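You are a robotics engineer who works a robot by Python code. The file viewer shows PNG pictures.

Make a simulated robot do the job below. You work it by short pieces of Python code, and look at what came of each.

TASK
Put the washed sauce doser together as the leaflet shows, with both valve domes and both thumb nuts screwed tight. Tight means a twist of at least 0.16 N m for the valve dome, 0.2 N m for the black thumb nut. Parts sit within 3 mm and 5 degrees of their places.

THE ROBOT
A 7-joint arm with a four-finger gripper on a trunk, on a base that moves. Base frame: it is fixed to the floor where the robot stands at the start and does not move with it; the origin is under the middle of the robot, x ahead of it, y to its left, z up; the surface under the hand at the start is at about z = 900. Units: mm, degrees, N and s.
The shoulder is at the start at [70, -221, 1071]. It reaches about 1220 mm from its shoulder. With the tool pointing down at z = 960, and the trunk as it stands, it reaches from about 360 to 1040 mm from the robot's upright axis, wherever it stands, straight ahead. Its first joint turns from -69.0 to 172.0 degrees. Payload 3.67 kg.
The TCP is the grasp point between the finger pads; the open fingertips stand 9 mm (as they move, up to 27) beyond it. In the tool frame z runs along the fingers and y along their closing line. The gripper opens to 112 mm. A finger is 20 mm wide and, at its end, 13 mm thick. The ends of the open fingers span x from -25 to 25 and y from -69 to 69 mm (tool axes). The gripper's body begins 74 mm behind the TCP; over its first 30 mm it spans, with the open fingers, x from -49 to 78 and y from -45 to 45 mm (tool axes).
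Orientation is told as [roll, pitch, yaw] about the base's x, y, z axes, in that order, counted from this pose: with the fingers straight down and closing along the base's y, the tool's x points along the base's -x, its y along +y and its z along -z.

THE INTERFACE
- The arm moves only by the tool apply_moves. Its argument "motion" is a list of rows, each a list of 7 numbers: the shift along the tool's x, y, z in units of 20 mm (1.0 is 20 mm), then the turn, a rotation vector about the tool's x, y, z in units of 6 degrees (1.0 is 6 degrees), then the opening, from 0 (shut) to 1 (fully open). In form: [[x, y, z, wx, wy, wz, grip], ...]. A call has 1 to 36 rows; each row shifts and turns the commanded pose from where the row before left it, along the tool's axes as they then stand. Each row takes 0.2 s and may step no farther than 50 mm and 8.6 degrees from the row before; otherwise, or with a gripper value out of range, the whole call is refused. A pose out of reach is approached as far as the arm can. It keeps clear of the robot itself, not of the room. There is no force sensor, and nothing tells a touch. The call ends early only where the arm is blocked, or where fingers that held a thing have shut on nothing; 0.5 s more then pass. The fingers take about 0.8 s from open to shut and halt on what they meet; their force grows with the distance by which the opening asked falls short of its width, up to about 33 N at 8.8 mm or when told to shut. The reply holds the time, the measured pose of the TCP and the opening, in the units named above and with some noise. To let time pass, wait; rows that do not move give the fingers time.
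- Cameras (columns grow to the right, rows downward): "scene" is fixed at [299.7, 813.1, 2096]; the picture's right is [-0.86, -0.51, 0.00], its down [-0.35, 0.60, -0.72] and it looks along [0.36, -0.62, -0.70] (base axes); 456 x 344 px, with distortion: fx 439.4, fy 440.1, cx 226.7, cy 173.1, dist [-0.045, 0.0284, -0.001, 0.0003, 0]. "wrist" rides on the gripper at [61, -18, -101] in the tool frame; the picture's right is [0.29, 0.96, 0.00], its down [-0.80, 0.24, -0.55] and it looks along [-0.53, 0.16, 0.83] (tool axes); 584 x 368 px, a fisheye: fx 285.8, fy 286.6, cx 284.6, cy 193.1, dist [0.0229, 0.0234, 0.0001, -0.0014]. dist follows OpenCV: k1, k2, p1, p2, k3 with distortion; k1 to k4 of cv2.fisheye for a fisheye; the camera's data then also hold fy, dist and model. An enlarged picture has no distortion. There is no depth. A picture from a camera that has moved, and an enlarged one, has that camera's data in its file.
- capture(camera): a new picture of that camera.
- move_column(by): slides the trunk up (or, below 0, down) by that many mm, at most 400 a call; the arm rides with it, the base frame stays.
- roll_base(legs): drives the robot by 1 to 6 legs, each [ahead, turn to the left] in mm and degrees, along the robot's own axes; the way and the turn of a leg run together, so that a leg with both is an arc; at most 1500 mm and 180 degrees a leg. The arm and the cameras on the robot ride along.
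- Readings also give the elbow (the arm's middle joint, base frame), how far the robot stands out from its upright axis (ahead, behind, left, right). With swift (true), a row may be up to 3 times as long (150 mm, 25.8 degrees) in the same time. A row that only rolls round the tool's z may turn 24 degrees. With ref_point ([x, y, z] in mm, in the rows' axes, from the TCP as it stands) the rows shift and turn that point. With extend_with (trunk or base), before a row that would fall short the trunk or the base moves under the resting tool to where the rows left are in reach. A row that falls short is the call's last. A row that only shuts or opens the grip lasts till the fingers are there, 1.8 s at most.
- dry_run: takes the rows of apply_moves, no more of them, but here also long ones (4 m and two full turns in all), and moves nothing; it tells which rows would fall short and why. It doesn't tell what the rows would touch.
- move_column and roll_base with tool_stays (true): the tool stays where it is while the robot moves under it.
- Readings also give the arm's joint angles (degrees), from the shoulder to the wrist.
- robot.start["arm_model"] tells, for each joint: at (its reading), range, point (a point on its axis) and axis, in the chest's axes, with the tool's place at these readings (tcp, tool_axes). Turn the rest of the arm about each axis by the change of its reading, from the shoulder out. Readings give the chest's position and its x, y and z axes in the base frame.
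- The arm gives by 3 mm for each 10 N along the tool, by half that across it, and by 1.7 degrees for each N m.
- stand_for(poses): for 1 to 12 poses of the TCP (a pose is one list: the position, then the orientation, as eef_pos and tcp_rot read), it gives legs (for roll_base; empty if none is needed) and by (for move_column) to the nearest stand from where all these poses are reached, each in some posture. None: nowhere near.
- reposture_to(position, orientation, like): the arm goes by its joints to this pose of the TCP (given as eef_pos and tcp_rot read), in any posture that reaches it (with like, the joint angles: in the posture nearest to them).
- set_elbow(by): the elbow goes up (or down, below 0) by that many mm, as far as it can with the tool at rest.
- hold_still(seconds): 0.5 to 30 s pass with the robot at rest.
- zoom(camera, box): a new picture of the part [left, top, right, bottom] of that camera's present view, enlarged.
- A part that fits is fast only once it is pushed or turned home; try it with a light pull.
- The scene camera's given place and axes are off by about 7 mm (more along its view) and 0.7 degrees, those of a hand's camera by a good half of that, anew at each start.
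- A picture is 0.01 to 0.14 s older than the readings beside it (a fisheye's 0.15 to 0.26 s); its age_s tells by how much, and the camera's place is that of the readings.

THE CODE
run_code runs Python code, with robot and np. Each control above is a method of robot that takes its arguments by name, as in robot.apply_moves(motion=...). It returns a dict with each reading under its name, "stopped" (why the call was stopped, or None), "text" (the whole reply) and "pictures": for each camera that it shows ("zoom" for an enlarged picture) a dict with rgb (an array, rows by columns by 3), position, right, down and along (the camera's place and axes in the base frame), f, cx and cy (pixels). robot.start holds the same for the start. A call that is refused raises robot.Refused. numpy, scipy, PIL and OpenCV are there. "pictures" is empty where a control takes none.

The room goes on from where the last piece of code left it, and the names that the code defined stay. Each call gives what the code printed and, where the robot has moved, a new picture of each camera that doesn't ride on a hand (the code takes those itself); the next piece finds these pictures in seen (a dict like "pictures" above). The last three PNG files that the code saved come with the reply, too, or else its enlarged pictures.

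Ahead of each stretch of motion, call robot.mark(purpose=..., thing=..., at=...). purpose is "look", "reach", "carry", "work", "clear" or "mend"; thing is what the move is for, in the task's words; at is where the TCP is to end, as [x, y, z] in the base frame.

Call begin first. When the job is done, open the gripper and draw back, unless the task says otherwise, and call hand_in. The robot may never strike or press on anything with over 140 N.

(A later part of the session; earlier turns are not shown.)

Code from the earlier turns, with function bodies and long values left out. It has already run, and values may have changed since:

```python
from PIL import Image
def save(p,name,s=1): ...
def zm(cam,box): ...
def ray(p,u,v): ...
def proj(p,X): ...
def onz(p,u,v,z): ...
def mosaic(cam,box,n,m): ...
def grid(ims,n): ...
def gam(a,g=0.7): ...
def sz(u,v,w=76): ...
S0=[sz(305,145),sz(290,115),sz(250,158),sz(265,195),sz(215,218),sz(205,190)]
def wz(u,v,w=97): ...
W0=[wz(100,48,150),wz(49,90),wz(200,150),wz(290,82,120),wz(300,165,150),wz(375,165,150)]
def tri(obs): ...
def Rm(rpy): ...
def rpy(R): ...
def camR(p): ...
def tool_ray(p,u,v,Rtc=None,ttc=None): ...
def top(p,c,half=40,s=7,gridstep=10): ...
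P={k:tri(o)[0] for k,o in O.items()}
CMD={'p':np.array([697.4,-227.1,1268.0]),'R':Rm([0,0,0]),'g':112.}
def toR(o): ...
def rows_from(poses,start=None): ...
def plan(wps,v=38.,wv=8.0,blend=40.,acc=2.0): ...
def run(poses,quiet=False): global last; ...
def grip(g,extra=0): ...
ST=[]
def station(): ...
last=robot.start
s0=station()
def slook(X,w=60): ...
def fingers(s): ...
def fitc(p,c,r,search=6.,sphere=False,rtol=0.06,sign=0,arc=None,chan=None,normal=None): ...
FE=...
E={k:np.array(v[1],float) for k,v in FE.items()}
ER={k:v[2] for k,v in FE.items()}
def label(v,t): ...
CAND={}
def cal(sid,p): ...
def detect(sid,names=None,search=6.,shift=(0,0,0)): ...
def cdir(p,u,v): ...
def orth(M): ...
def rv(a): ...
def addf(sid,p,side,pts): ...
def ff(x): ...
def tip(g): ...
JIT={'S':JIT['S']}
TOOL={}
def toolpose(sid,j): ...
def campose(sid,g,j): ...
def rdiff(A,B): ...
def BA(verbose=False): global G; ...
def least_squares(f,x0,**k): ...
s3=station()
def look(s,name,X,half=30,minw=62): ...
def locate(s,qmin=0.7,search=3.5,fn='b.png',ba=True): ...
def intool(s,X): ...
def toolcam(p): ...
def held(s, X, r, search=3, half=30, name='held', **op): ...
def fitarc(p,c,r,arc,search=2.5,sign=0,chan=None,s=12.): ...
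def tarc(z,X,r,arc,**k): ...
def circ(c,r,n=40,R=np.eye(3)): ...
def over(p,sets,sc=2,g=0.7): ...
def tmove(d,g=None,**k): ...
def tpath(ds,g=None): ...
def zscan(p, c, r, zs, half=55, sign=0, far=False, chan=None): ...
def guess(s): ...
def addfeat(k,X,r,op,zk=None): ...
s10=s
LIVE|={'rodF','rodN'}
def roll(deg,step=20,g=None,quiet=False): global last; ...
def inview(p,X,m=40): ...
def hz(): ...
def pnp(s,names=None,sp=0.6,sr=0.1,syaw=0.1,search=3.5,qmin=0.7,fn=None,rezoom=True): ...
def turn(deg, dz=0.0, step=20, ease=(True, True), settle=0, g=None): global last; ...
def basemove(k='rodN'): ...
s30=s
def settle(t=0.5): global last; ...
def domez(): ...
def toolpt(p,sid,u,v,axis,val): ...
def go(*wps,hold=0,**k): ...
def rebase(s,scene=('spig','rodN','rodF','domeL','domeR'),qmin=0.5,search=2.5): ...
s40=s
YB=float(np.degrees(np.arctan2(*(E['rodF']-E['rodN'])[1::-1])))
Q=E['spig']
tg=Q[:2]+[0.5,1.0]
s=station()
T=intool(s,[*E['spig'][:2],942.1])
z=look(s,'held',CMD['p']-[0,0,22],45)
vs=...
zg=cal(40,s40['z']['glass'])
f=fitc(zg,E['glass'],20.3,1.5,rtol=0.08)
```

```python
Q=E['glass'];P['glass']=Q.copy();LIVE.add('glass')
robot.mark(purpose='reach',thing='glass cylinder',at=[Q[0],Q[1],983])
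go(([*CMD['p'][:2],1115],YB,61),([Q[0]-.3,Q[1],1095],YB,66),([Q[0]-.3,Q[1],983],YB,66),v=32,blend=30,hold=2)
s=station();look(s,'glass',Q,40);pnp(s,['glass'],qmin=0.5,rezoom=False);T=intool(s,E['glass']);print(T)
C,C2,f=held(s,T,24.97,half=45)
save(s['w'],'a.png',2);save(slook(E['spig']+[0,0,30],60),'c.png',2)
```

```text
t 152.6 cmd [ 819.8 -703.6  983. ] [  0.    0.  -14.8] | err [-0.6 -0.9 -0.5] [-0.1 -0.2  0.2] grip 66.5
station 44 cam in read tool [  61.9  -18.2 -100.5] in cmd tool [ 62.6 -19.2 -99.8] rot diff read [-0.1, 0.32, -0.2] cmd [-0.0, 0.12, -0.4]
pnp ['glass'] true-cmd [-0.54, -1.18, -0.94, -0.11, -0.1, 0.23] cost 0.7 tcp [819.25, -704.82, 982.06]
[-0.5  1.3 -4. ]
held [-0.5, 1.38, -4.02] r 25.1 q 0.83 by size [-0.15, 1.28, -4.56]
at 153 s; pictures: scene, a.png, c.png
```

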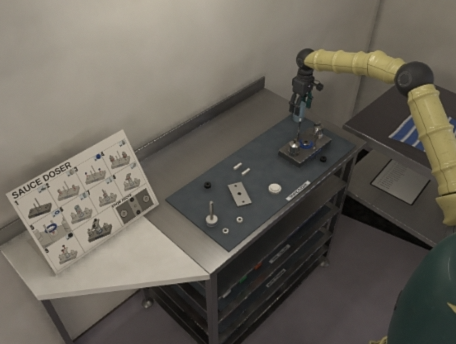

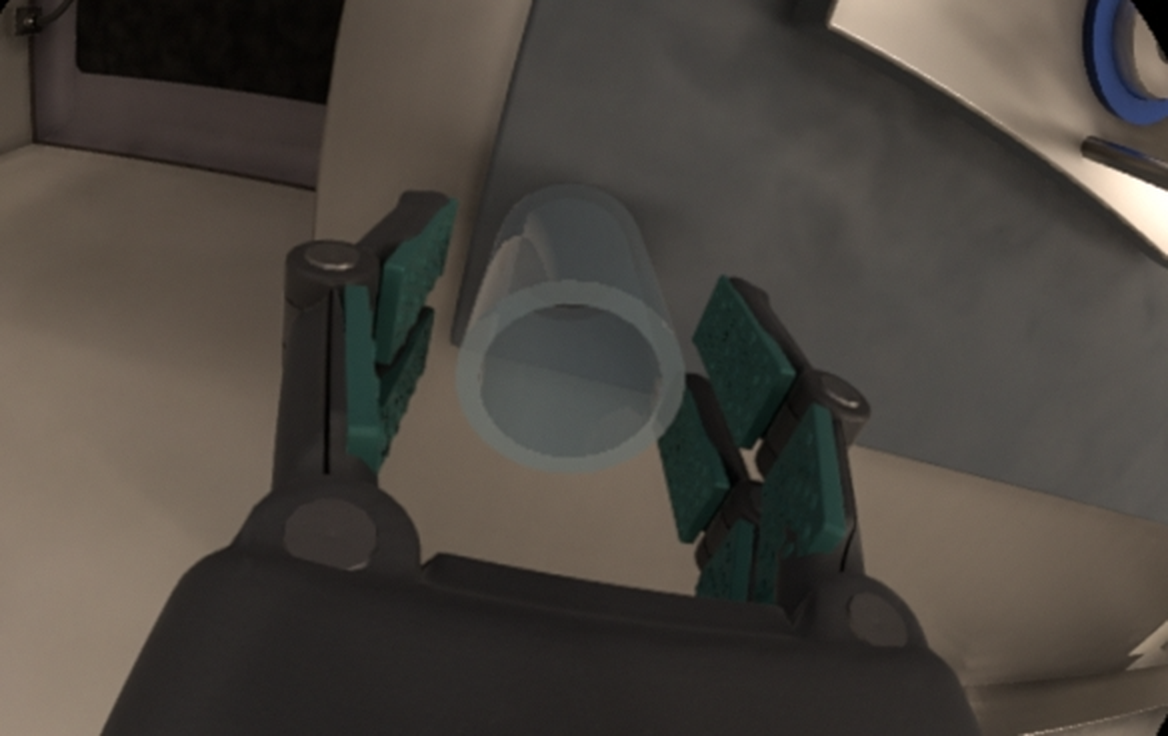

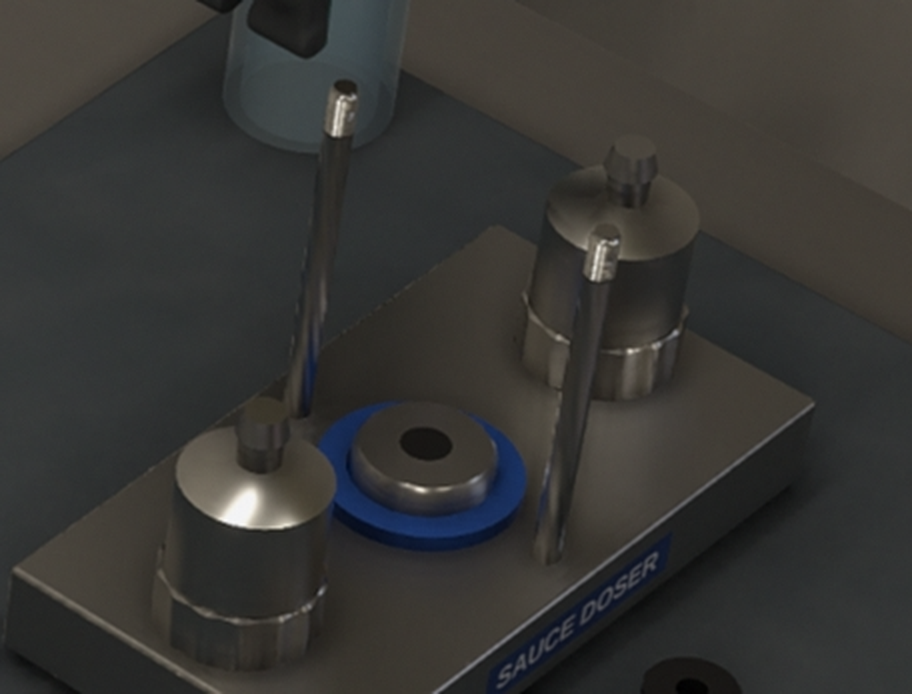

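```python
LIVE.discard('glass')
tpath([[-0.2,1.0,0]],57);grip(41)
s=station();C,C2,f=held(s,[0,0,-4],24.97,half=55)
fb=tarc(s['z']['held'],[0,0,76],24.97,(60,160))
assert 45<last['grip_width']<51 and np.hypot(*fb['T'][:2])<2.4
Q=E['spig'];tg=Q[:2]+[-0.1,0.4]
robot.mark(purpose='carry',thing='glass cylinder',at=[Q[0],Q[1],1018])
go(([*CMD['p'][:2],1140],YB),([*tg,1150],YB),([*tg,1031.5],YB),v=32,blend=35,hold=3)
s=station();pnp(s,qmin=0.55);T=intool(s,E['spig']);print(T)
C,C2,f=held(s,[0,0,-4],24.97,half=55);fb=tarc(s['z']['held'],[0,0,76],24.97,(60,160))
p,R=TOOL[s['id']]
save(s['w'],'a.png',2);Image.fromarray(fb['big']).save('b.png')
Image.fromarray(over(cal('S',slook(E['spig']+[0,0,20],36)),[circ(p+R@fb['T'],24.97),circ(E['spig'],17.8)])).save('c.png')
```

```text
t 153.6 cmd [ 820.2 -702.7  983. ] [  0.    0.  -14.8] | err [ 0.9 -0.7 -1. ] [ 0.  -0.1  0.2] grip 56.4
t 154.3 cmd [ 820.2 -702.7  983. ] [  0.    0.  -14.8] | err [ 0.1 -0.3 -0.9] [ 0.  -0.1  0.2] grip 48.6
station 45 cam in read tool [  60.7  -18.3 -102.4] in cmd tool [  60.7  -18.8 -101.4] rot diff read [-0.16, 0.27, -0.16] cmd [-0.16, 0.17, -0.36]
held [0.06, -0.06, -4.0] r 24.98 q 0.74 by size [0.08, -0.06, -4.03]
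arc r 24.97 [0.0, 0.0, 76.0] q 0.88
t 158.4 cmd [ 712.7 -524.5 1031.5] [  0.    0.  -14.8] | err [-1.8 -1.7  0.1] [ 0.  -0.1  0.2] grip 48.6
station 46 cam in read tool [  61.4  -17.5 -101.4] in cmd tool [  62.8  -19.8 -101.4] rot diff read [-0.13, 0.21, -0.09] cmd [-0.13, 0.11, -0.29]
pnp ['domeR', 'nut1', 'nut2', 'ph1', 'ph2', 'ph3', 'rodF', 'rodN', 'spig'] true-cmd [-1.97, -0.56, -0.14, -0.01, -0.02, 0.21] cost 14.4 tcp [710.7, -525.09, 1031.36]
[-1.9  0.7 80.8]
held [0.05, -0.05, -4.0] r 24.98 q 0.98 by size [0.06, -0.06, -4.02]
arc r 24.97 [0.14, -0.03, 76.0] q 0.43
at 158 s; pictures: scene, a.png, b.png, c.png
```

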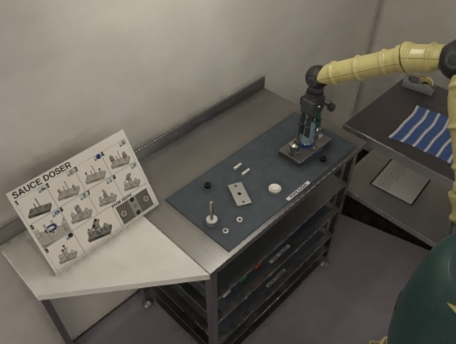

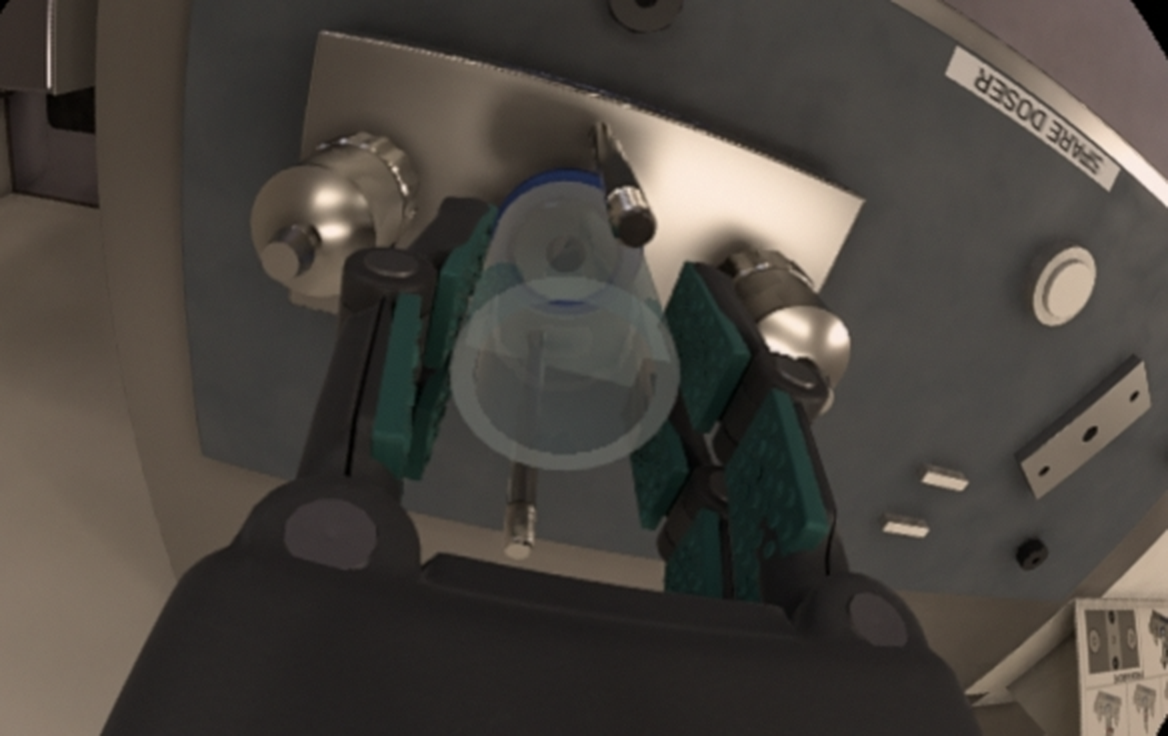

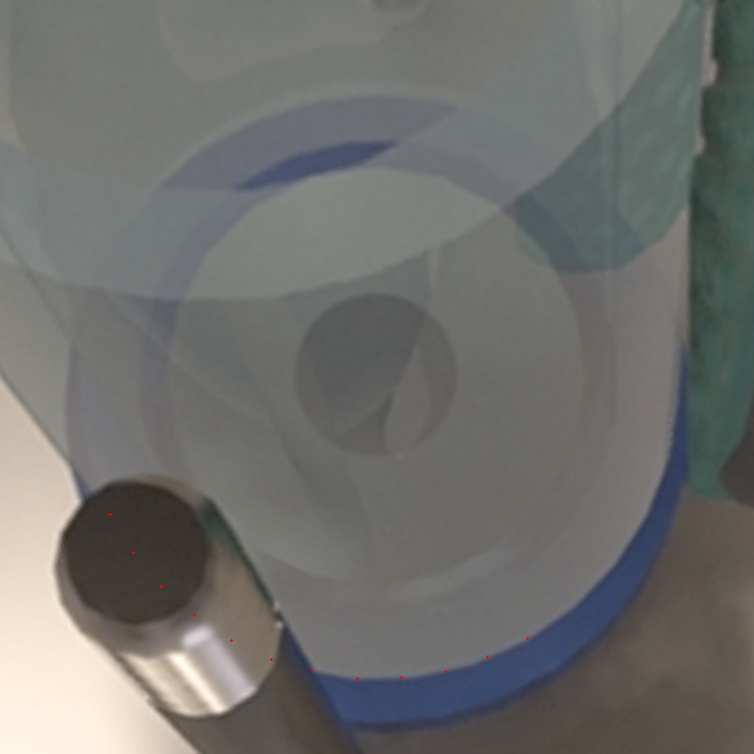

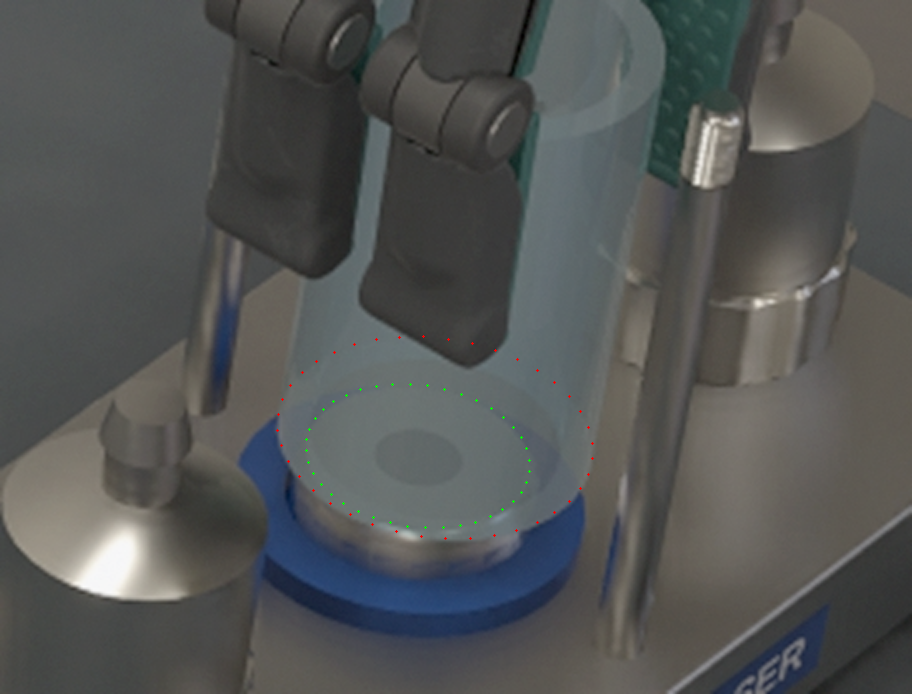

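```python
BF=['spig','rodN','rodF','domeL','domeR']
tpath([[-0.6,0.2,1.5],[-1.0,0.4,3.5],[-1.0,0.4,3.5],[-1.0,0.4,3.5]])
s=station();pnp(s,BF,qmin=0.55);T=intool(s,E['spig']);print(T)
if np.hypot(*T[:2])<1.2:
    d=T[2]+8.4-76+2.0;c=T[:2]*0.6
    tpath([[*c,d*k] for k in (0.15,0.38,0.62,0.85,1,1)])
    s=station();pnp(s,BF,qmin=0.55);T=intool(s,E['spig']);print(T)
    C,C2,f=held(s,[0,0,-4],24.97,half=55);p,R=TOOL[s['id']];print('glass top',p+R@C2)
save(slook(E['spig']+[0,0,20],45),'a.png',2)
```

```text
t 159.4 cmd [ 713.7 -524.4 1028. ] [  0.    0.  -14.8] | err [-0.6 -0.3  1. ] [ 0.  -0.1  0.2] grip 48.6
station 47 cam in read tool [ 62.7 -18.6 -99.9] in cmd tool [  63.3  -19.3 -100.8] rot diff read [-0.02, 0.1, -0.16] cmd [-0.02, 0.0, -0.36]
pnp ['domeL', 'domeR', 'rodF', 'spig'] true-cmd [-1.09, -0.33, -0.69, -0.02, -0.14, 0.23] cost 4.1 tcp [712.64, -524.72, 1027.31]
[ 0.  -0.2 76.7]
t 160.6 cmd [ 713.7 -524.5 1016.9] [  0.    0.  -14.8] | err [-0.7  0.7  1.4] [ 0.  -0.1  0.2] grip 48.6
station 48 cam in read tool [  60.9  -18.8 -102.7] in cmd tool [  61.8  -18.5 -104. ] rot diff read [-0.13, 0.1, -0.09] cmd [-0.13, -0.0, -0.29]
pnp ['domeL', 'domeR', 'rodN', 'spig'] true-cmd [-0.86, 0.13, 1.32, -0.01, -0.09, 0.25] cost 2.9 tcp [712.84, -524.37, 1018.2]
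[ 0.  -0.6 67.6]
held [0.03, -0.05, -4.0] r 24.97 q 0.97 by size [0.02, -0.05, -3.99]
glass top [ 712.8 -524.4 1022.2]
at 161 s; pictures: scene, a.png
```

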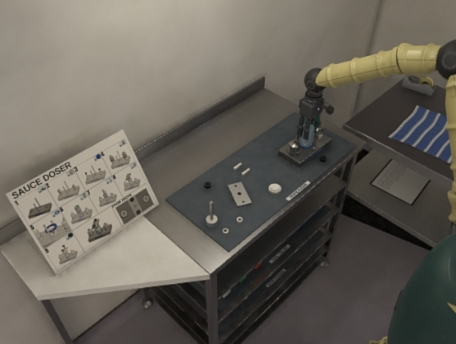

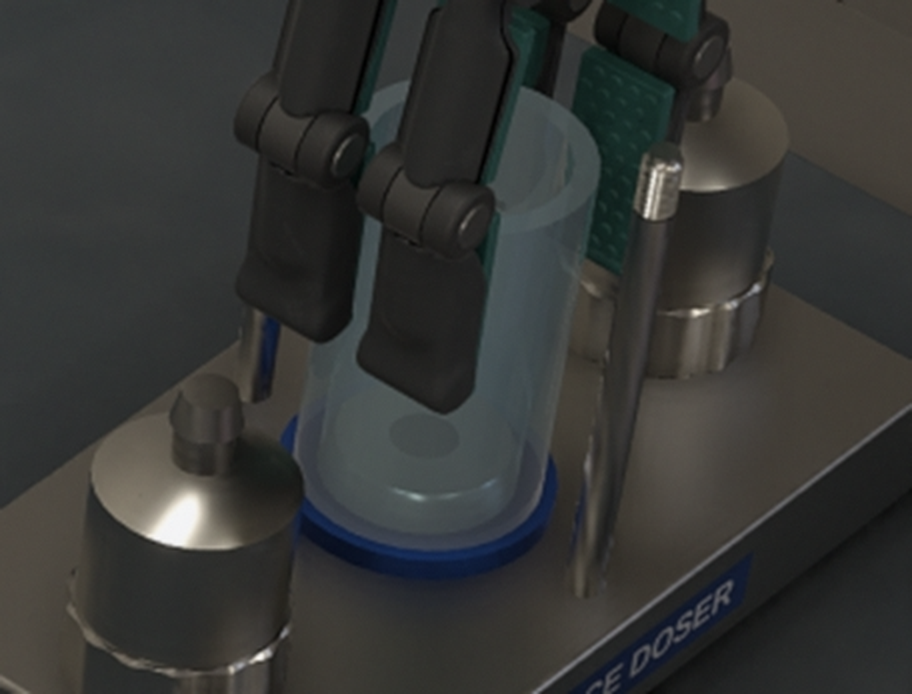

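```python
zs_=cal('S',slook([836,-4,960],45));z0=cal(0,s0['z']['pist'])
X,e=tri([(cal('S',S0[4]),205,78),(cal(0,W0[5]),317,440)]);print(X,e)
z10=cal(10,s10['z']['pisthead']);z30=cal(30,s30['z']['pisthead'])
Hc=np.array([X[0],X[1],926.]);vs=[]
for it in range(3):
    fs=[fitc(z,Hc,19.2,4 if it==0 else 2,rtol=0.05) for z in (z10,z30,zs_,cal(0,W0[5]))]
    Hc,e=tri([(z,*proj(z,f['C'])[0]) for z,f in zip((z10,z30,zs_,cal(0,W0[5])),fs)]);print(Hc,e,[(f['r'].round(2),f['q'].round(2)) for f in fs])
Image.fromarray(grid([f['vis'] for f in fs],4)).save('a.png')
sets=[circ(Hc,19.2),circ([*Hc[:2],X[2]],6,16),circ([*Hc[:2],906.1],19.2),circ([*Hc[:2],980],6,16)]
Image.fromarray(over(zs_,sets,sc=2.5)).save('b.png')
Image.fromarray(grid([over(z10,sets,sc=1),over(z30,sets,sc=1),over(z0,sets,sc=1)],3)).save('c.png')
```

```text
[ 837.4   -5.2 1012.1] [0.9, 0.9]
[837.7  -4.4 927.7] [0.1, 0.1, 0.1, 0.1] [(np.float64(19.6), np.float64(0.84)), (np.float64(19.65), np.float64(0.74)), (np.float64(19.35), np.float64(0.83)), (np.float64(19.37), np.float64(0.82))]
[837.7  -4.4 927.7] [0.1, 0.1, 0.1, 0.1] [(np.float64(19.34), np.float64(0.84)), (np.float64(19.37), np.float64(0.71)), (np.float64(19.31), np.float64(0.83)), (np.float64(19.29), np.float64(0.82))]
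[837.7  -4.4 927.7] [0.1, 0.1, 0.1, 0.1] [(np.float64(19.34), np.float64(0.84)), (np.float64(19.38), np.float64(0.72)), (np.float64(19.31), np.float64(0.83)), (np.float64(19.3), np.float64(0.82))]
at 161 s; pictures: a.png, b.png, c.png
```

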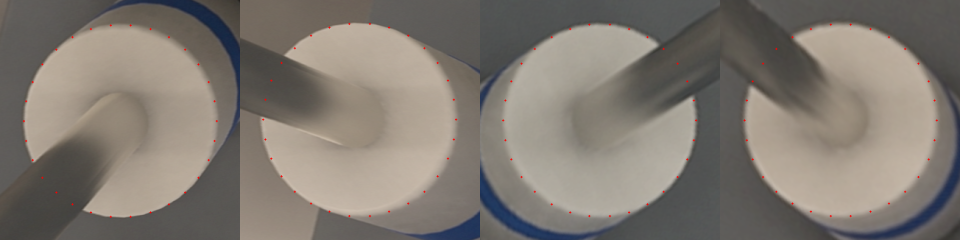

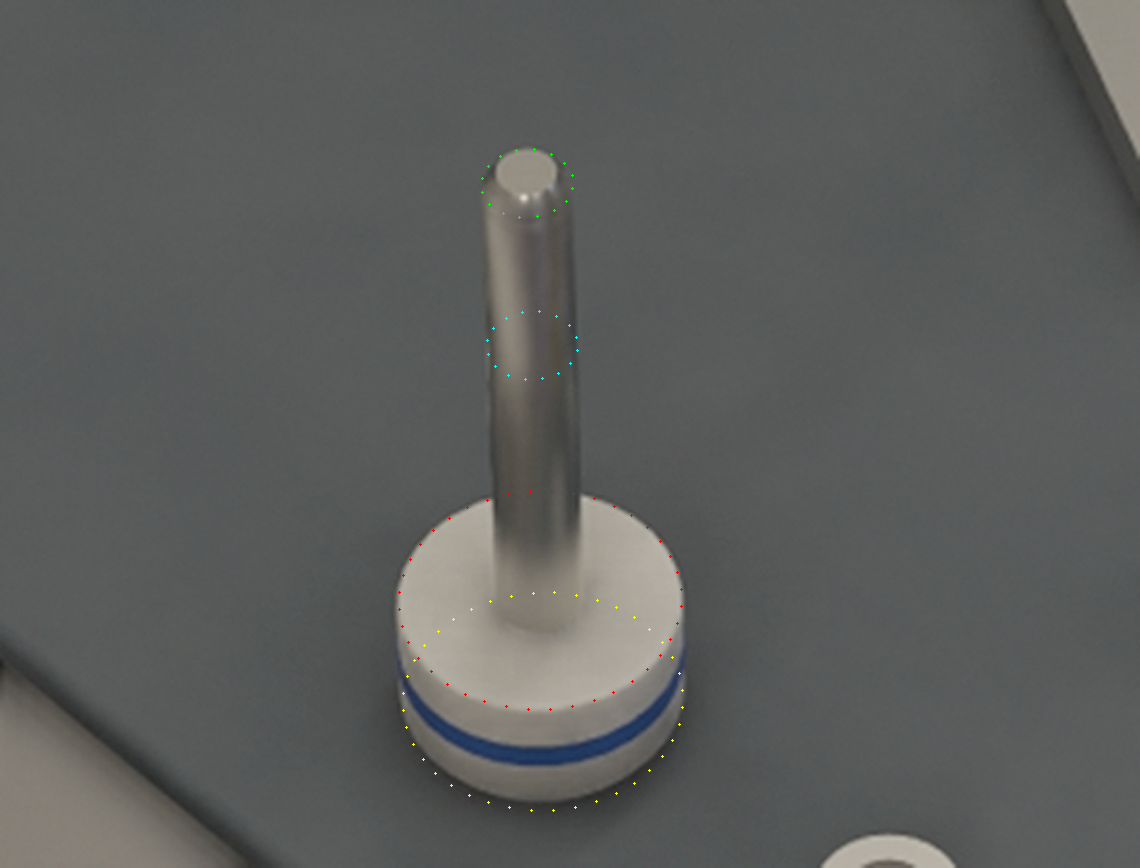

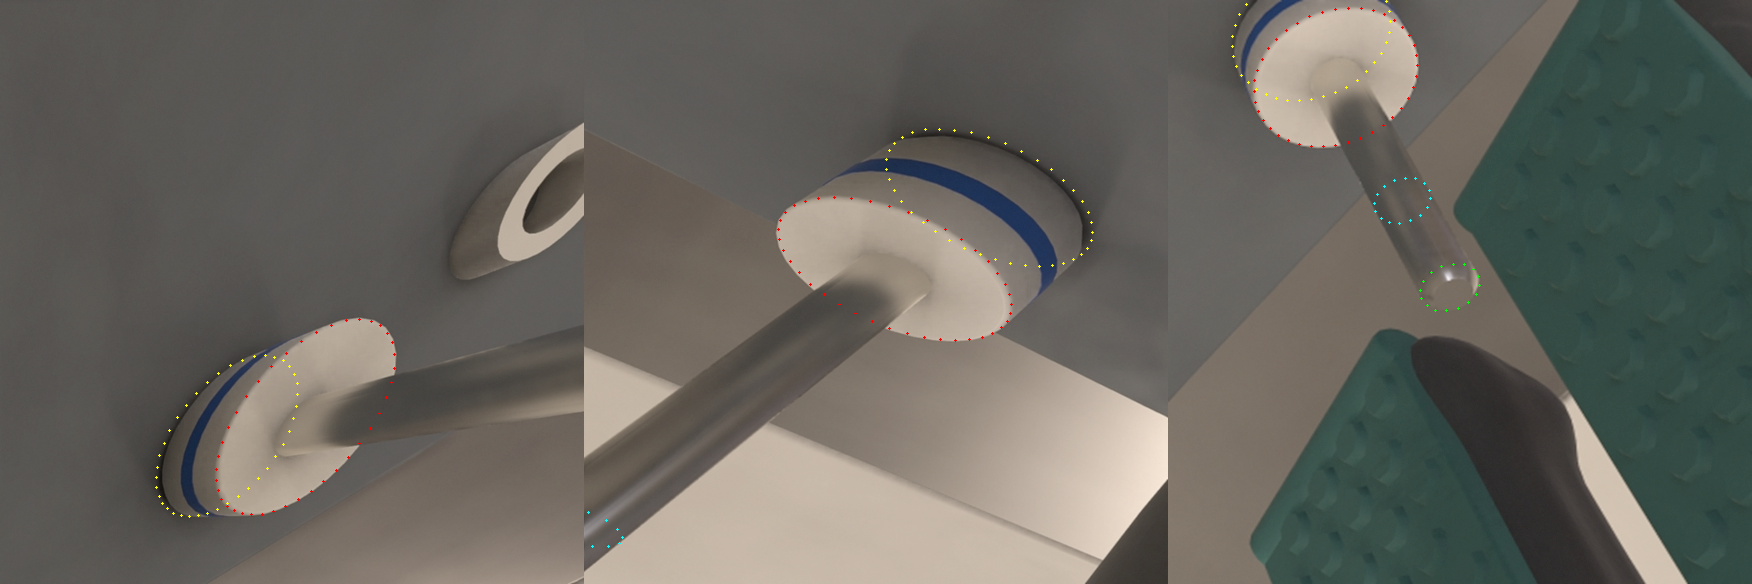

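```python
addfeat('phead',Hc,19.34,{'rtol':0.03});addfeat('ptop',[*Hc[:2],1014],4.0,{'rtol':0.08})
robot.mark(purpose='clear',thing='glass cylinder',at=[713,-525,1100])
grip(60)
addfeat('gtop',[*E['spig'][:2],1022.2],24.97,{'rtol':0.02})
LIVE.discard('gtop');LIVE.discard('ptop')
tg=Hc[:2]-(Rm([0,0,30])@[15,0,0])[:2]-[0.3,1.2]
robot.mark(purpose='reach',thing='piston',at=[*tg,1013])
go(([*CMD['p'][:2],1105],YB,60),([*tg,1095],30,36),([*tg,1013],30,32),v=45,blend=35,hold=2)
s=station();pnp(s,['phead','nut2','sr1','sr2','ph3'],qmin=0.55);T=intool(s,E['ptop']);print(T,intool(s,E['phead']))
C,C2,f=held(s,T,4.0,rtol=0.1)
save(s['w'],'a.png',2);save(slook(E['spig']+[0,0,50],60),'c.png',1.5)
print(basemove('gtop'),CAND['S','gtop']['q'],CAND['S','gtop']['r'])
```

```text
t 161.3 cmd [ 713.7 -524.5 1016.9] [  0.    0.  -14.8] | err [-0.4 -0.6 -0.2] [ 0.  -0.1  0.2] grip 59.6
t 166.1 cmd [ 850.4    1.9 1013. ] [ 0.  0. 30.] | err [0.5 0.4 0.5] [-0.2 -0.1 -0.3] grip 33.6
station 49 cam in read tool [  61.7  -18.1 -100.7] in cmd tool [  61.3  -17.4 -101.2] rot diff read [-0.17, 0.29, -0.19] cmd [0.03, 0.19, 0.11]
pnp ['nut2', 'phead', 'sr2'] true-cmd [0.55, 0.07, 0.58, -0.14, -0.14, -0.25] cost 2.5 tcp [850.96, 1.98, 1013.58]
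[14.7  1.  -0.4] [14.7  1.3 85.9]
held [14.32, 1.09, -0.44] r 4.0 q 0.69 by size [14.29, 1.1, -0.37]
[-0.4  1. ] 0.26666666666666666 24.378532582288607
at 166 s; pictures: scene, a.png, c.png
```

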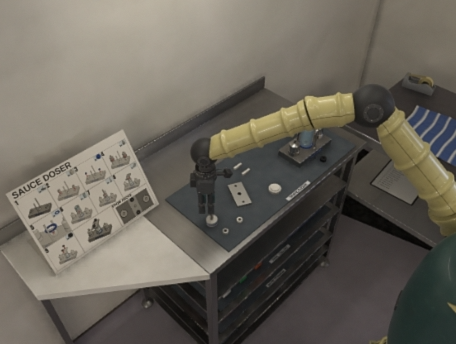

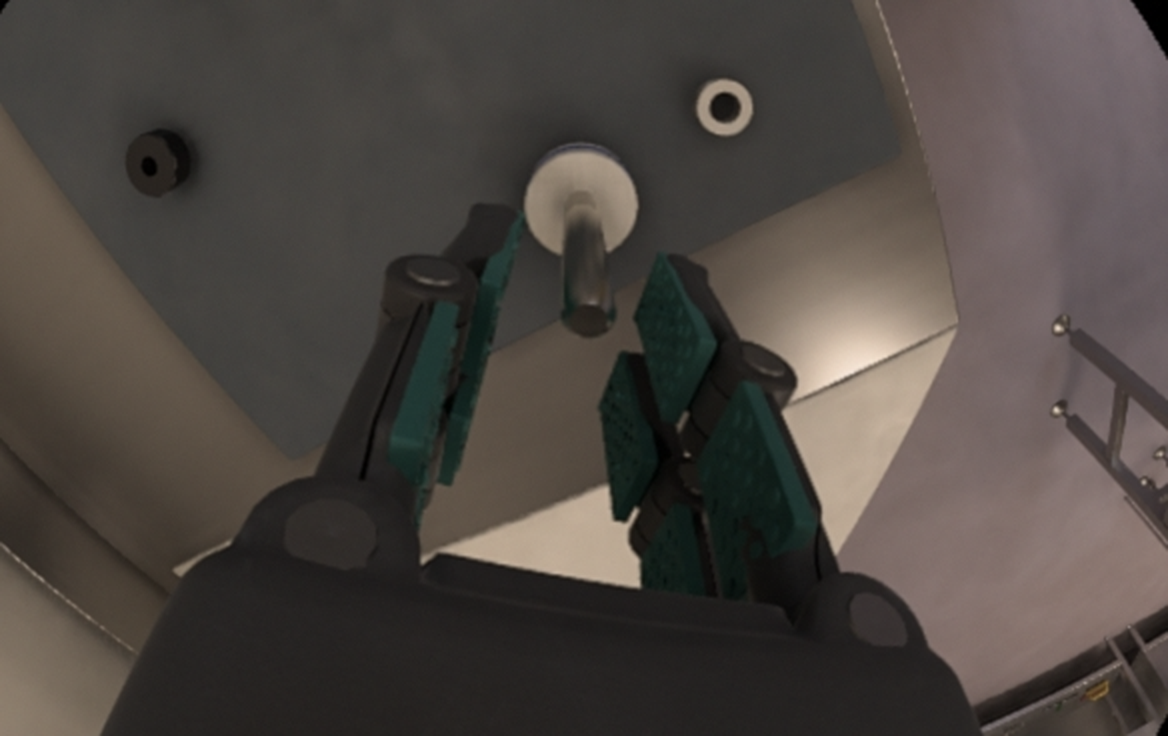

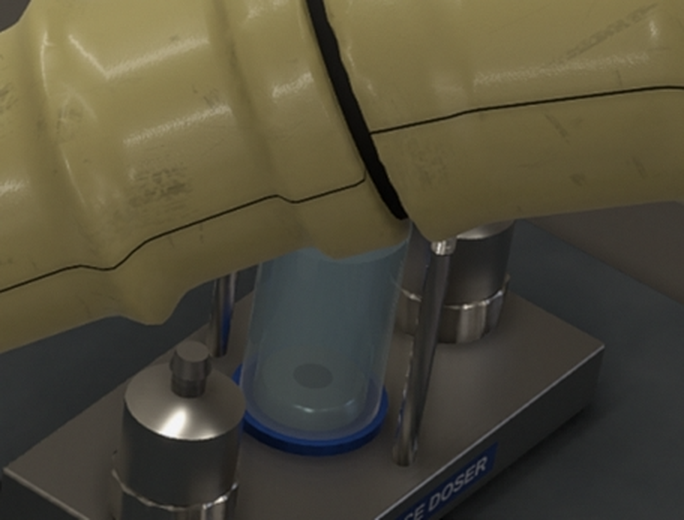

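```python
LIVE.discard('phead')
tpath([[0,0.7,0]],20);grip(0)
s=station();C,C2,f=held(s,[14.7,0,85.9],19.34,half=35,rtol=0.03,sign=1);Ct,Ct2,ft=held(s,[14.5,0,-0.4],4.0,name='top',rtol=0.08)
assert 8<last['grip_width']<13 and np.linalg.norm(C[:2]-Ct[:2])<3
Q=E['spig'];tg=Q[:2]-(Rm([0,0,60])@[C[0],C[1],0])[:2]+[0.3,1.0]
robot.mark(purpose='carry',thing='piston',at=[*tg,1058])
go(([*CMD['p'][:2],1130],30),([*tg,1195],60),([*tg,1137],60),v=40,blend=40,hold=3)
s=station();pnp(s,qmin=0.55);T=intool(s,E['gtop']);print(T)
C,C2,f=held(s,[14.7,0,85.9],19.34,half=40,rtol=0.03,sign=1);Ct,Ct2,ft=held(s,[14.5,0,-0.4],4.0,name='top',rtol=0.08)
z=s['z']['held'];fg=tarc(z,T,24.97,(40,180))
save(s['w'],'a.png',2);Image.fromarray(grid([gam(z['rgb']),fg['big']],2)).save('b.png')
p,R=TOOL[s['id']]
Image.fromarray(over(cal('S',slook(E['gtop']+[0,0,15],36)),[circ(p+R@C2,19.34),circ(E['gtop'],24.97)])).save('c.png')
```

```text
t 166.7 cmd [ 850.1    2.5 1013. ] [ 0.  0. 30.] | err [0.1 0.8 0.4] [-0.2  0.   0.2] grip 19.5
t 167.5 cmd [ 850.1    2.5 1013. ] [ 0.  0. 30.] | err [-0.4 -2.1 -0.5] [-0.1  0.   0.2] grip 12.1
station 50 cam in read tool [  61.2  -17.3 -101.2] in cmd tool [  62.5  -19.  -100.7] rot diff read [-0.06, 0.15, -0.17] cmd [0.04, 0.15, -0.37]
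held [13.64, 1.28, 85.9] r 19.48 q 0.54 by size [14.0, 1.14, 84.53]
held [13.1, -0.15, -0.4] r 4.06 q 0.54 by size [13.88, -0.43, -1.99]
t 172.6 cmd [ 721.  -512.8 1137. ] [ 0.  0. 60.] | err [-1.8 -1.8 -0.7] [ 0.2 -0.1  0. ] grip 12.1
station 51 cam in read tool [  62.4  -19.5 -101.5] in cmd tool [  65.1  -19.2 -100.6] rot diff read [0.01, 0.18, -0.12] cmd [-0.19, 0.08, -0.13]
pnp ['domeR', 'nut1', 'ph1', 'rodF', 'rodN'] true-cmd [-1.2, -2.22, -0.96, 0.09, 0.03, 0.0] cost 2.8 tcp [719.79, -514.98, 1136.04]
[ 12.2   1.  113.8]
held [15.59, 0.37, 85.9] r 18.79 q 0.48 by size [14.11, 0.93, 91.6]
held [13.07, -0.09, -0.4] r 4.08 q 0.52 by size [14.14, -0.47, -2.58]
arc r 24.97 [11.69, 1.19, 113.83] q 0.73
at 173 s; pictures: scene, a.png, b.png, c.png
```

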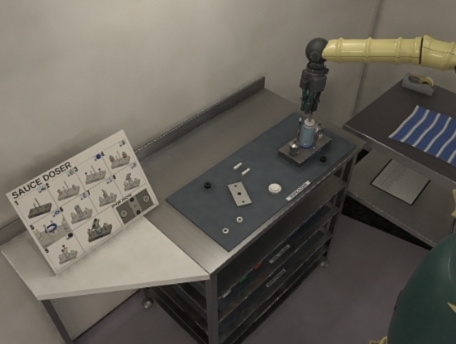

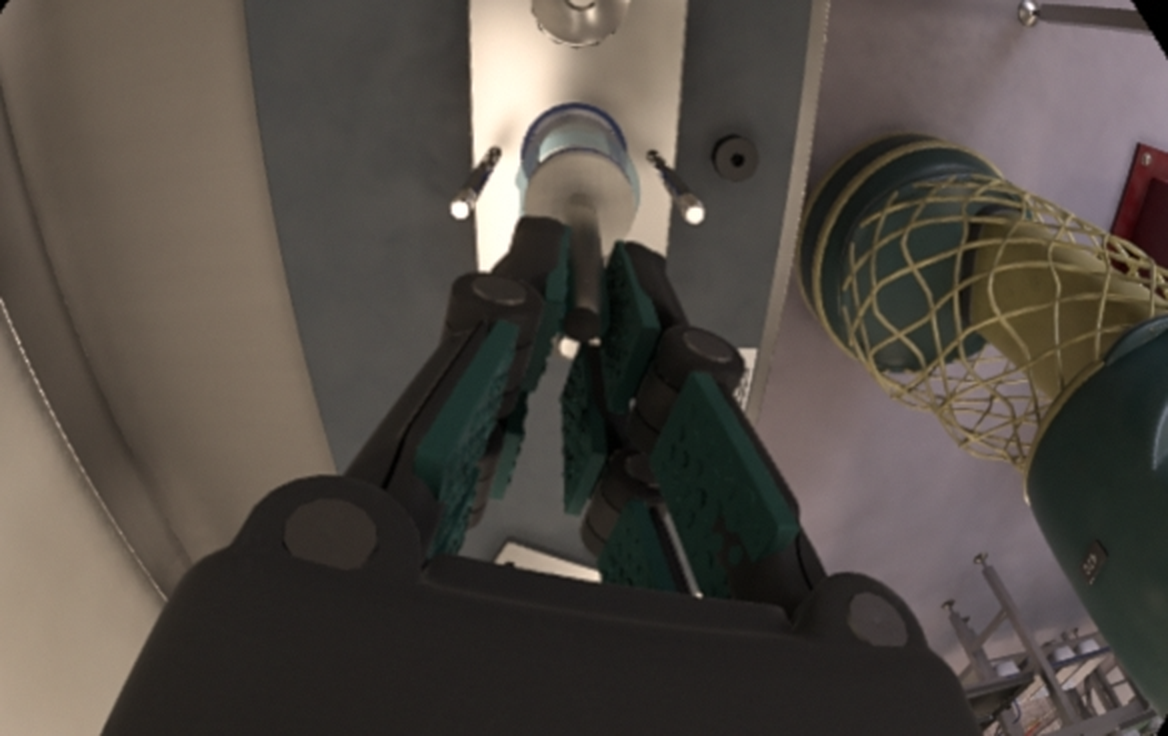

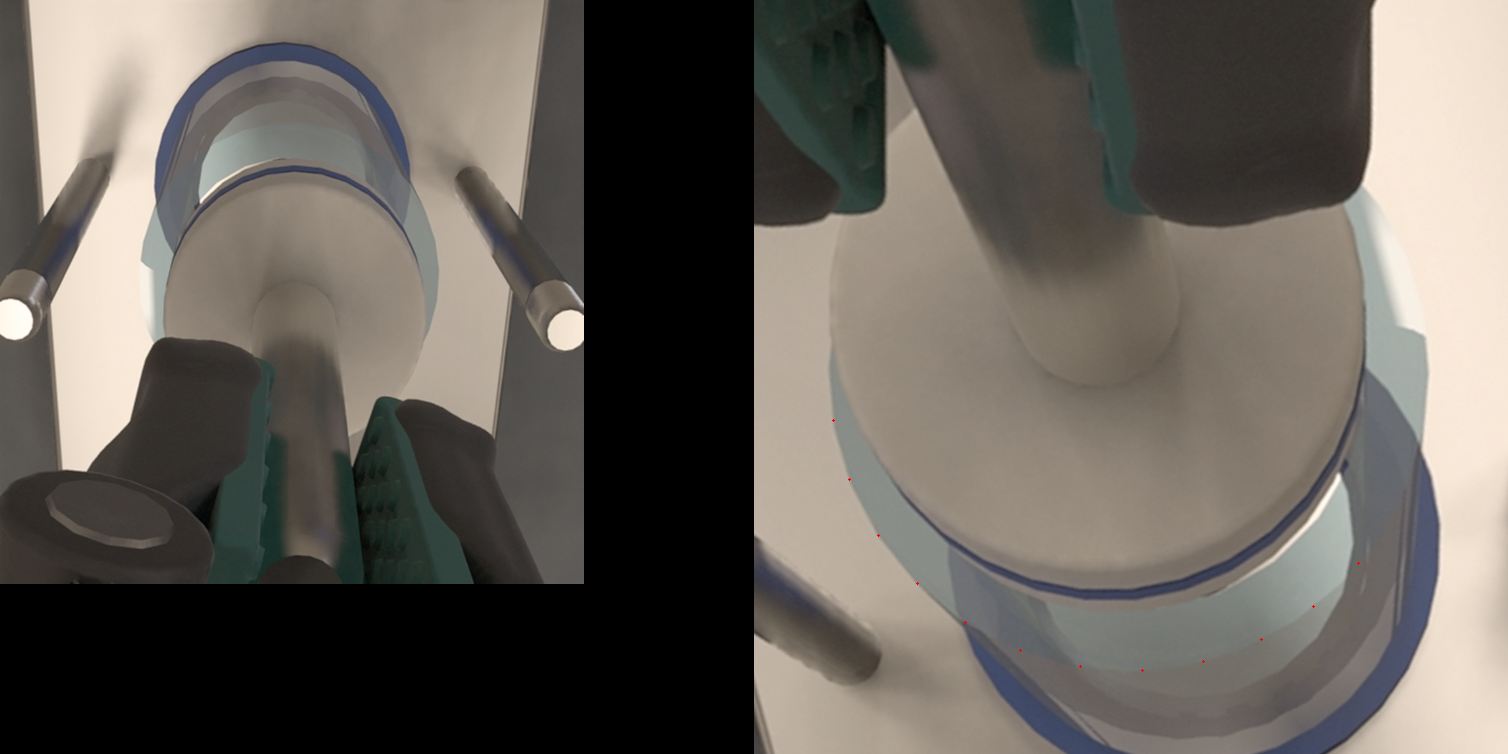

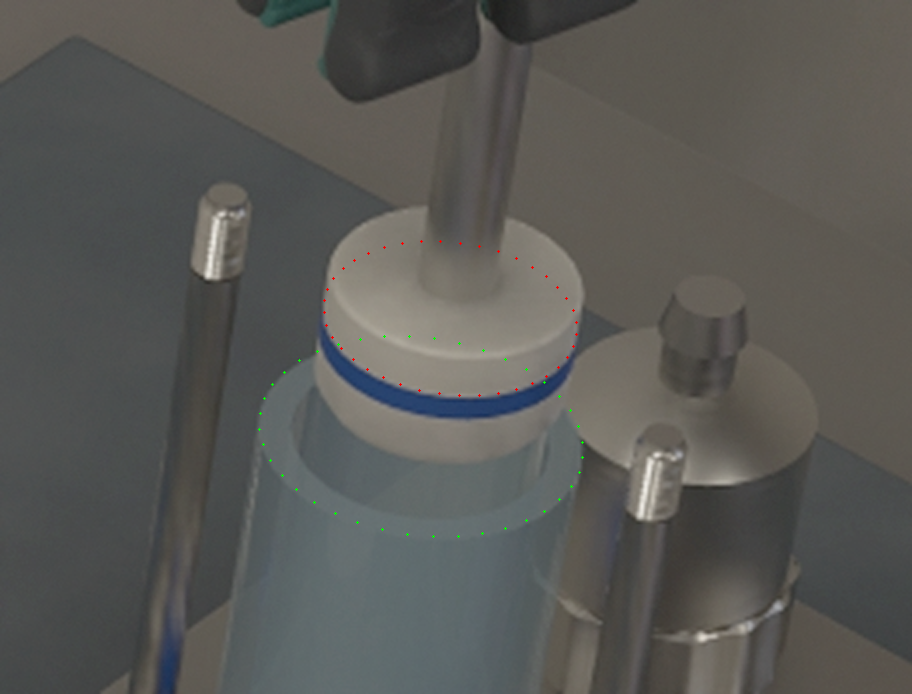

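```python
fh=tarc(z,[14,1.1,84.5],19.34,[(-15,20),(165,215)],search=1.5)
zsx=cal('S',slook(E['gtop']+[0,0,15],45));f2=fitc(zsx,p+R@fh['T'],19.34,2,rtol=0.02);print('scene head',R.T@(f2['C']-p),f2['r'],f2['q'])
f3=fitarc(zsx,E['gtop'],24.97,(60,280));print('scene glass',R.T@(f3['C']-p),f3['q'],f3['C']-E['gtop'],'wrist',p+R@fg['T']-E['gtop'])
X,e=tri([(zsx,*proj(zsx,f2['C'])[0]),(cal(s['id'],z),*proj(cal(s['id'],z),p+R@fh['T'])[0])]);print('head tri',R.T@(X-p),e)
Image.fromarray(grid([fh['big'],f2['big'],f3['big']],3)).resize((1500,500)).save('a.png')
```

```text
arc r 19.34 [14.88, 0.76, 84.5] q 0.54
scene head [13.9  0.8 84.5] 19.313175411832592 0.7111111111111111
scene glass [ 11.6   1.3 113.8] 0.6833333333333333 [0.  0.7 0. ] wrist [0.1 0.6 0. ]
head tri [14.5  0.6 85. ] [0.3, 0.3]
at 173 s; pictures: a.png
```

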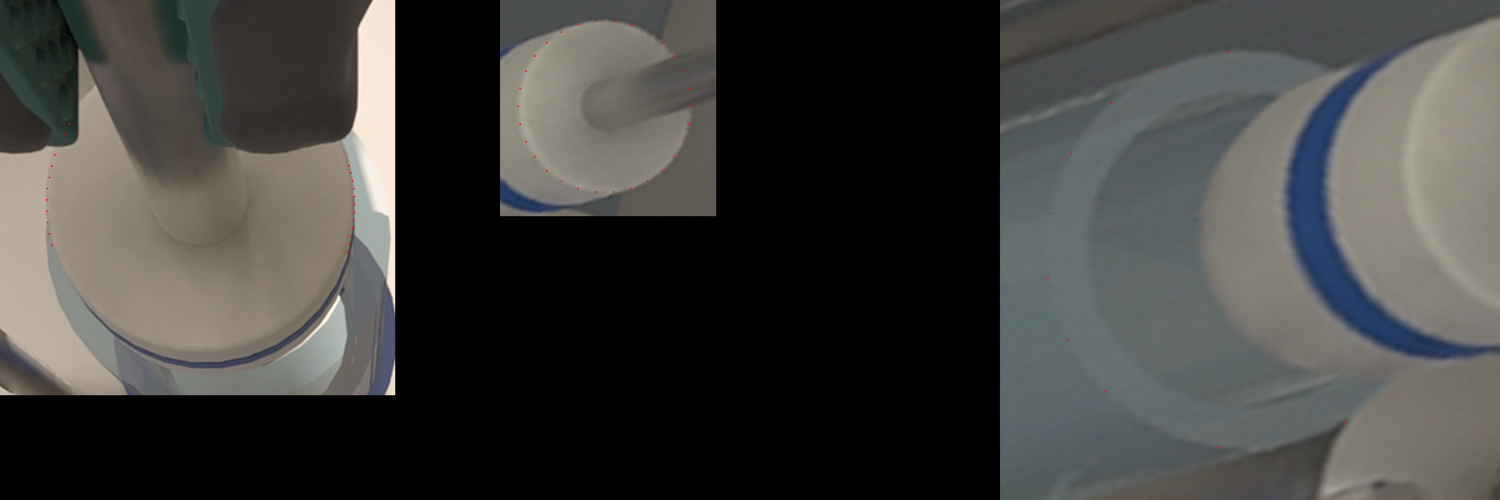

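```python
E['gtop']=E['gtop']+[0.05,0.62,0];P['gtop']=E['gtop'].copy()
PB=np.array([14.25,1.1,106.3]);Rp=Rm([0,0,60])@rv([0.8,-0.1,0])
tgt=E['gtop']+[0,0,1.8]-Rp@PB-[-0.5,-0.9,-0.5]
print(tgt-CMD['p'])
go((tgt,Rp),v=3,hold=2)
s=station();pnp(s,qmin=0.55);p,R=TOOL[s['id']];print('bottom - mouth',p+R@PB-E['gtop'])
z=look(s,'held',p+R@PB,40);fh=tarc(z,[14,1.1,84.5],19.34,[(-15,20),(165,215)],search=1.5);fg=tarc(z,intool(s,E['gtop']),24.97,(40,180))
save(z,'a.png')
```

```text
[-1.   1.7 -6.2]
t 174.1 cmd [ 720.  -511.  1130.8] [-0.8 -0.1 60. ] | err [ 0.5 -0.2  0.5] [ 0.2 -0.3 -0. ] grip 12.1
station 52 cam in read tool [  62.   -17.3 -100.7] in cmd tool [  62.4  -18.1 -100.7] rot diff read [-0.17, 0.27, -0.06] cmd [-0.37, -0.03, -0.06]
pnp ['domeR', 'nut1', 'rodF', 'rodN'] true-cmd [-0.78, 0.08, -0.35, 0.28, 0.07, 0.02] cost 2.2 tcp [719.23, -510.96, 1130.48]
bottom - mouth [-0.4  1.5  1.9]
arc r 19.34 [14.25, 0.84, 84.5] q 0.56
arc r 24.97 [15.35, 0.02, 108.21] q 0.67
at 174 s; pictures: scene, a.png
```

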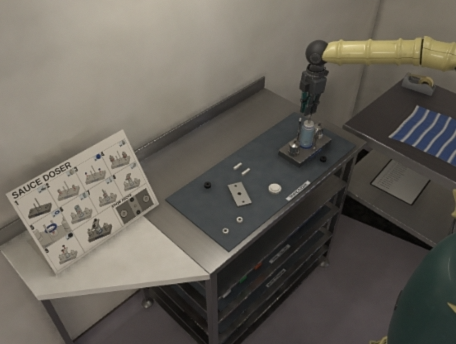

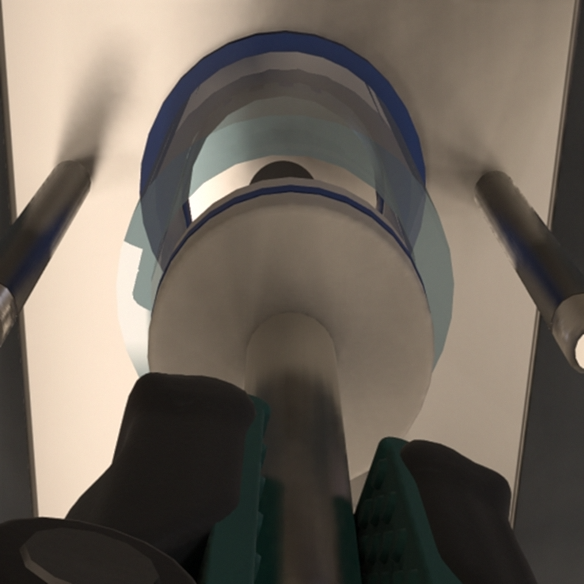

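```python
def wpath(ds,g=None):
    p0,R=CMD['p'].copy(),CMD['R']
    return run([(p0+np.array(d,float),R,CMD['g'] if g is None else g) for d in ds])
wpath([[0.25,-1.0,-1],[0.25,-1.0,-2.5],[0.25,-1.0,-4.5],[0.25,-1.0,-6.5],[0.25,-1.0,-8.5]])
s=station();pnp(s,qmin=0.55);p,R=TOOL[s['id']];print('bottom - mouth',p+R@PB-E['gtop'])
z=look(s,'held',p+R@PB,40);fh=tarc(z,[14,1.1,84.5],19.34,[(-15,20),(165,215)],search=1.5);held(s,[14,-0.4,-2.2],4.0,name='top',rtol=0.08)
save(z,'a.png');save(slook(E['gtop'],45),'b.png',1.5)
```

```text
t 175.4 cmd [ 720.3 -512.  1122.3] [-0.8 -0.1 60. ] | err [ 0.1  0.1 -0.3] [-0.1 -0.1  0.1] grip 12.1
station 53 cam in read tool [  61.8  -17.6 -101.3] in cmd tool [  61.8  -17.6 -100.8] rot diff read [-0.02, 0.31, 0.09] cmd [0.08, 0.21, -0.01]
pnp ['domeR', 'nut1', 'rodF', 'rodN'] true-cmd [-0.04, -0.4, 1.19, -0.09, -0.17, 0.0] cost 4.7 tcp [720.23, -512.44, 1123.52]
bottom - mouth [ 1.  -0.7 -5. ]
arc r 19.34 [15.16, 0.65, 84.5] q 0.56
held [13.95, -0.34, -2.2] r 4.0 q 0.52 by size [13.96, -0.34, -2.21]
at 175 s; pictures: scene, a.png, b.png
```

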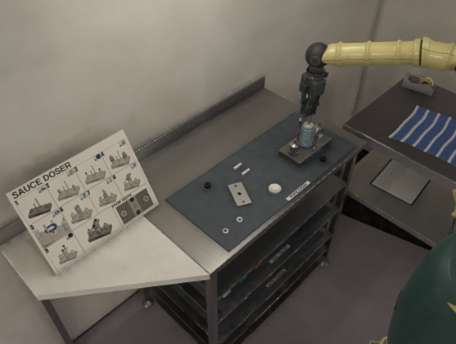

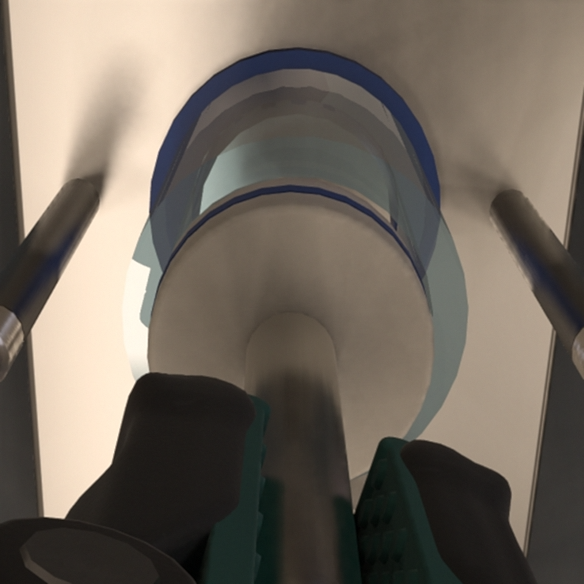

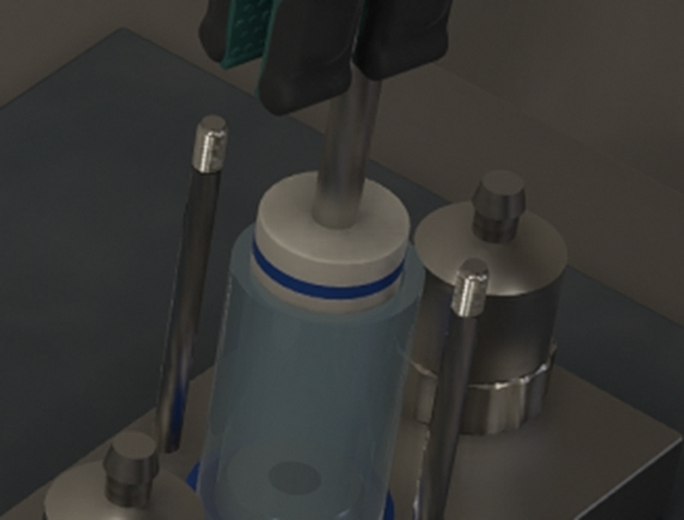

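```python
robot.mark(purpose='work',thing='piston',at=[719.6,-512,1057])
wpath([[-0.5,0.1,-4],[-0.7,0.1,-10],[-0.7,0.1,-18],[-0.7,0.1,-26],[-0.7,0.1,-32]])
s=station();pnp(s,qmin=0.55);p,R=TOOL[s['id']];print('bottom - spigot',p+R@PB-E['spig'])
Ct,Ct2,ft=held(s,[14,-0.4,-2.2],4.0,name='top',rtol=0.08)
if JIT[s['id']][2]<6 and abs(Ct[0]-14)<1:
    d=-(p+R@PB-E['spig'])[:2]*0.5
    wpath([[*d,-6],[*d,-14],[*d,-22],[*d,-28],[*d,-32.5],[*d,-35],[*d,-35]])
    s=station();pnp(s,qmin=0.55);p,R=TOOL[s['id']];print('bottom - spigot',p+R@PB-E['spig'])
    Ct,Ct2,ft=held(s,[14,-0.4,-2.2],4.0,name='top',rtol=0.08);print('top',p+R@Ct,p+R@Ct2,E['spig'])
save(s['w'],'a.png',2);save(slook(E['gtop']-[0,0,20],50),'b.png',2)
```

```text
t 176.9 cmd [ 719.6 -511.9 1090.3] [-0.8 -0.1 60. ] | err [0.  0.4 0.7] [-0.1 -0.   0.1] grip 12.1
station 54 cam in read tool [  62.7  -17.4 -101.7] in cmd tool [  62.3  -17.2 -102.4] rot diff read [-0.12, 0.24, -0.03] cmd [-0.02, 0.23, -0.13]
pnp ['domeR', 'nut1', 'rodF', 'rodN'] true-cmd [-0.19, -0.78, 0.16, -0.05, -0.12, 0.0] cost 3.1 tcp [719.38, -512.71, 1090.49]
bottom - spigot [ 0.1 -0.2 33.6]
held [13.74, -0.51, -2.2] r 4.22 q 0.57 by size [16.41, -1.44, -7.61]
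t 178.4 cmd [ 719.5 -511.8 1055.3] [-0.8 -0.1 60. ] | err [0.7 0.2 1.7] [-0.2 -0.   0.1] grip 12.1
station 55 cam in read tool [  62.2  -17.7 -100.4] in cmd tool [  61.6  -17.9 -102.1] rot diff read [-0.11, 0.13, -0.04] cmd [0.08, 0.13, -0.14]
pnp ['nut1', 'rodF', 'rodN'] true-cmd [-0.01, -0.1, 0.91, -0.03, -0.19, 0.04] cost 1.0 tcp [719.49, -511.9, 1056.24]
bottom - spigot [ 0.4  0.6 -0.7]
held [13.62, -0.54, -2.2] r 4.32 q 0.6 by size [17.45, -1.88, -9.94]
top [ 713.1 -524.  1058.4] [ 712.2 -527.9 1066.2] [ 712.8 -524.9  950.6]
at 178 s; pictures: scene, a.png, b.png
```

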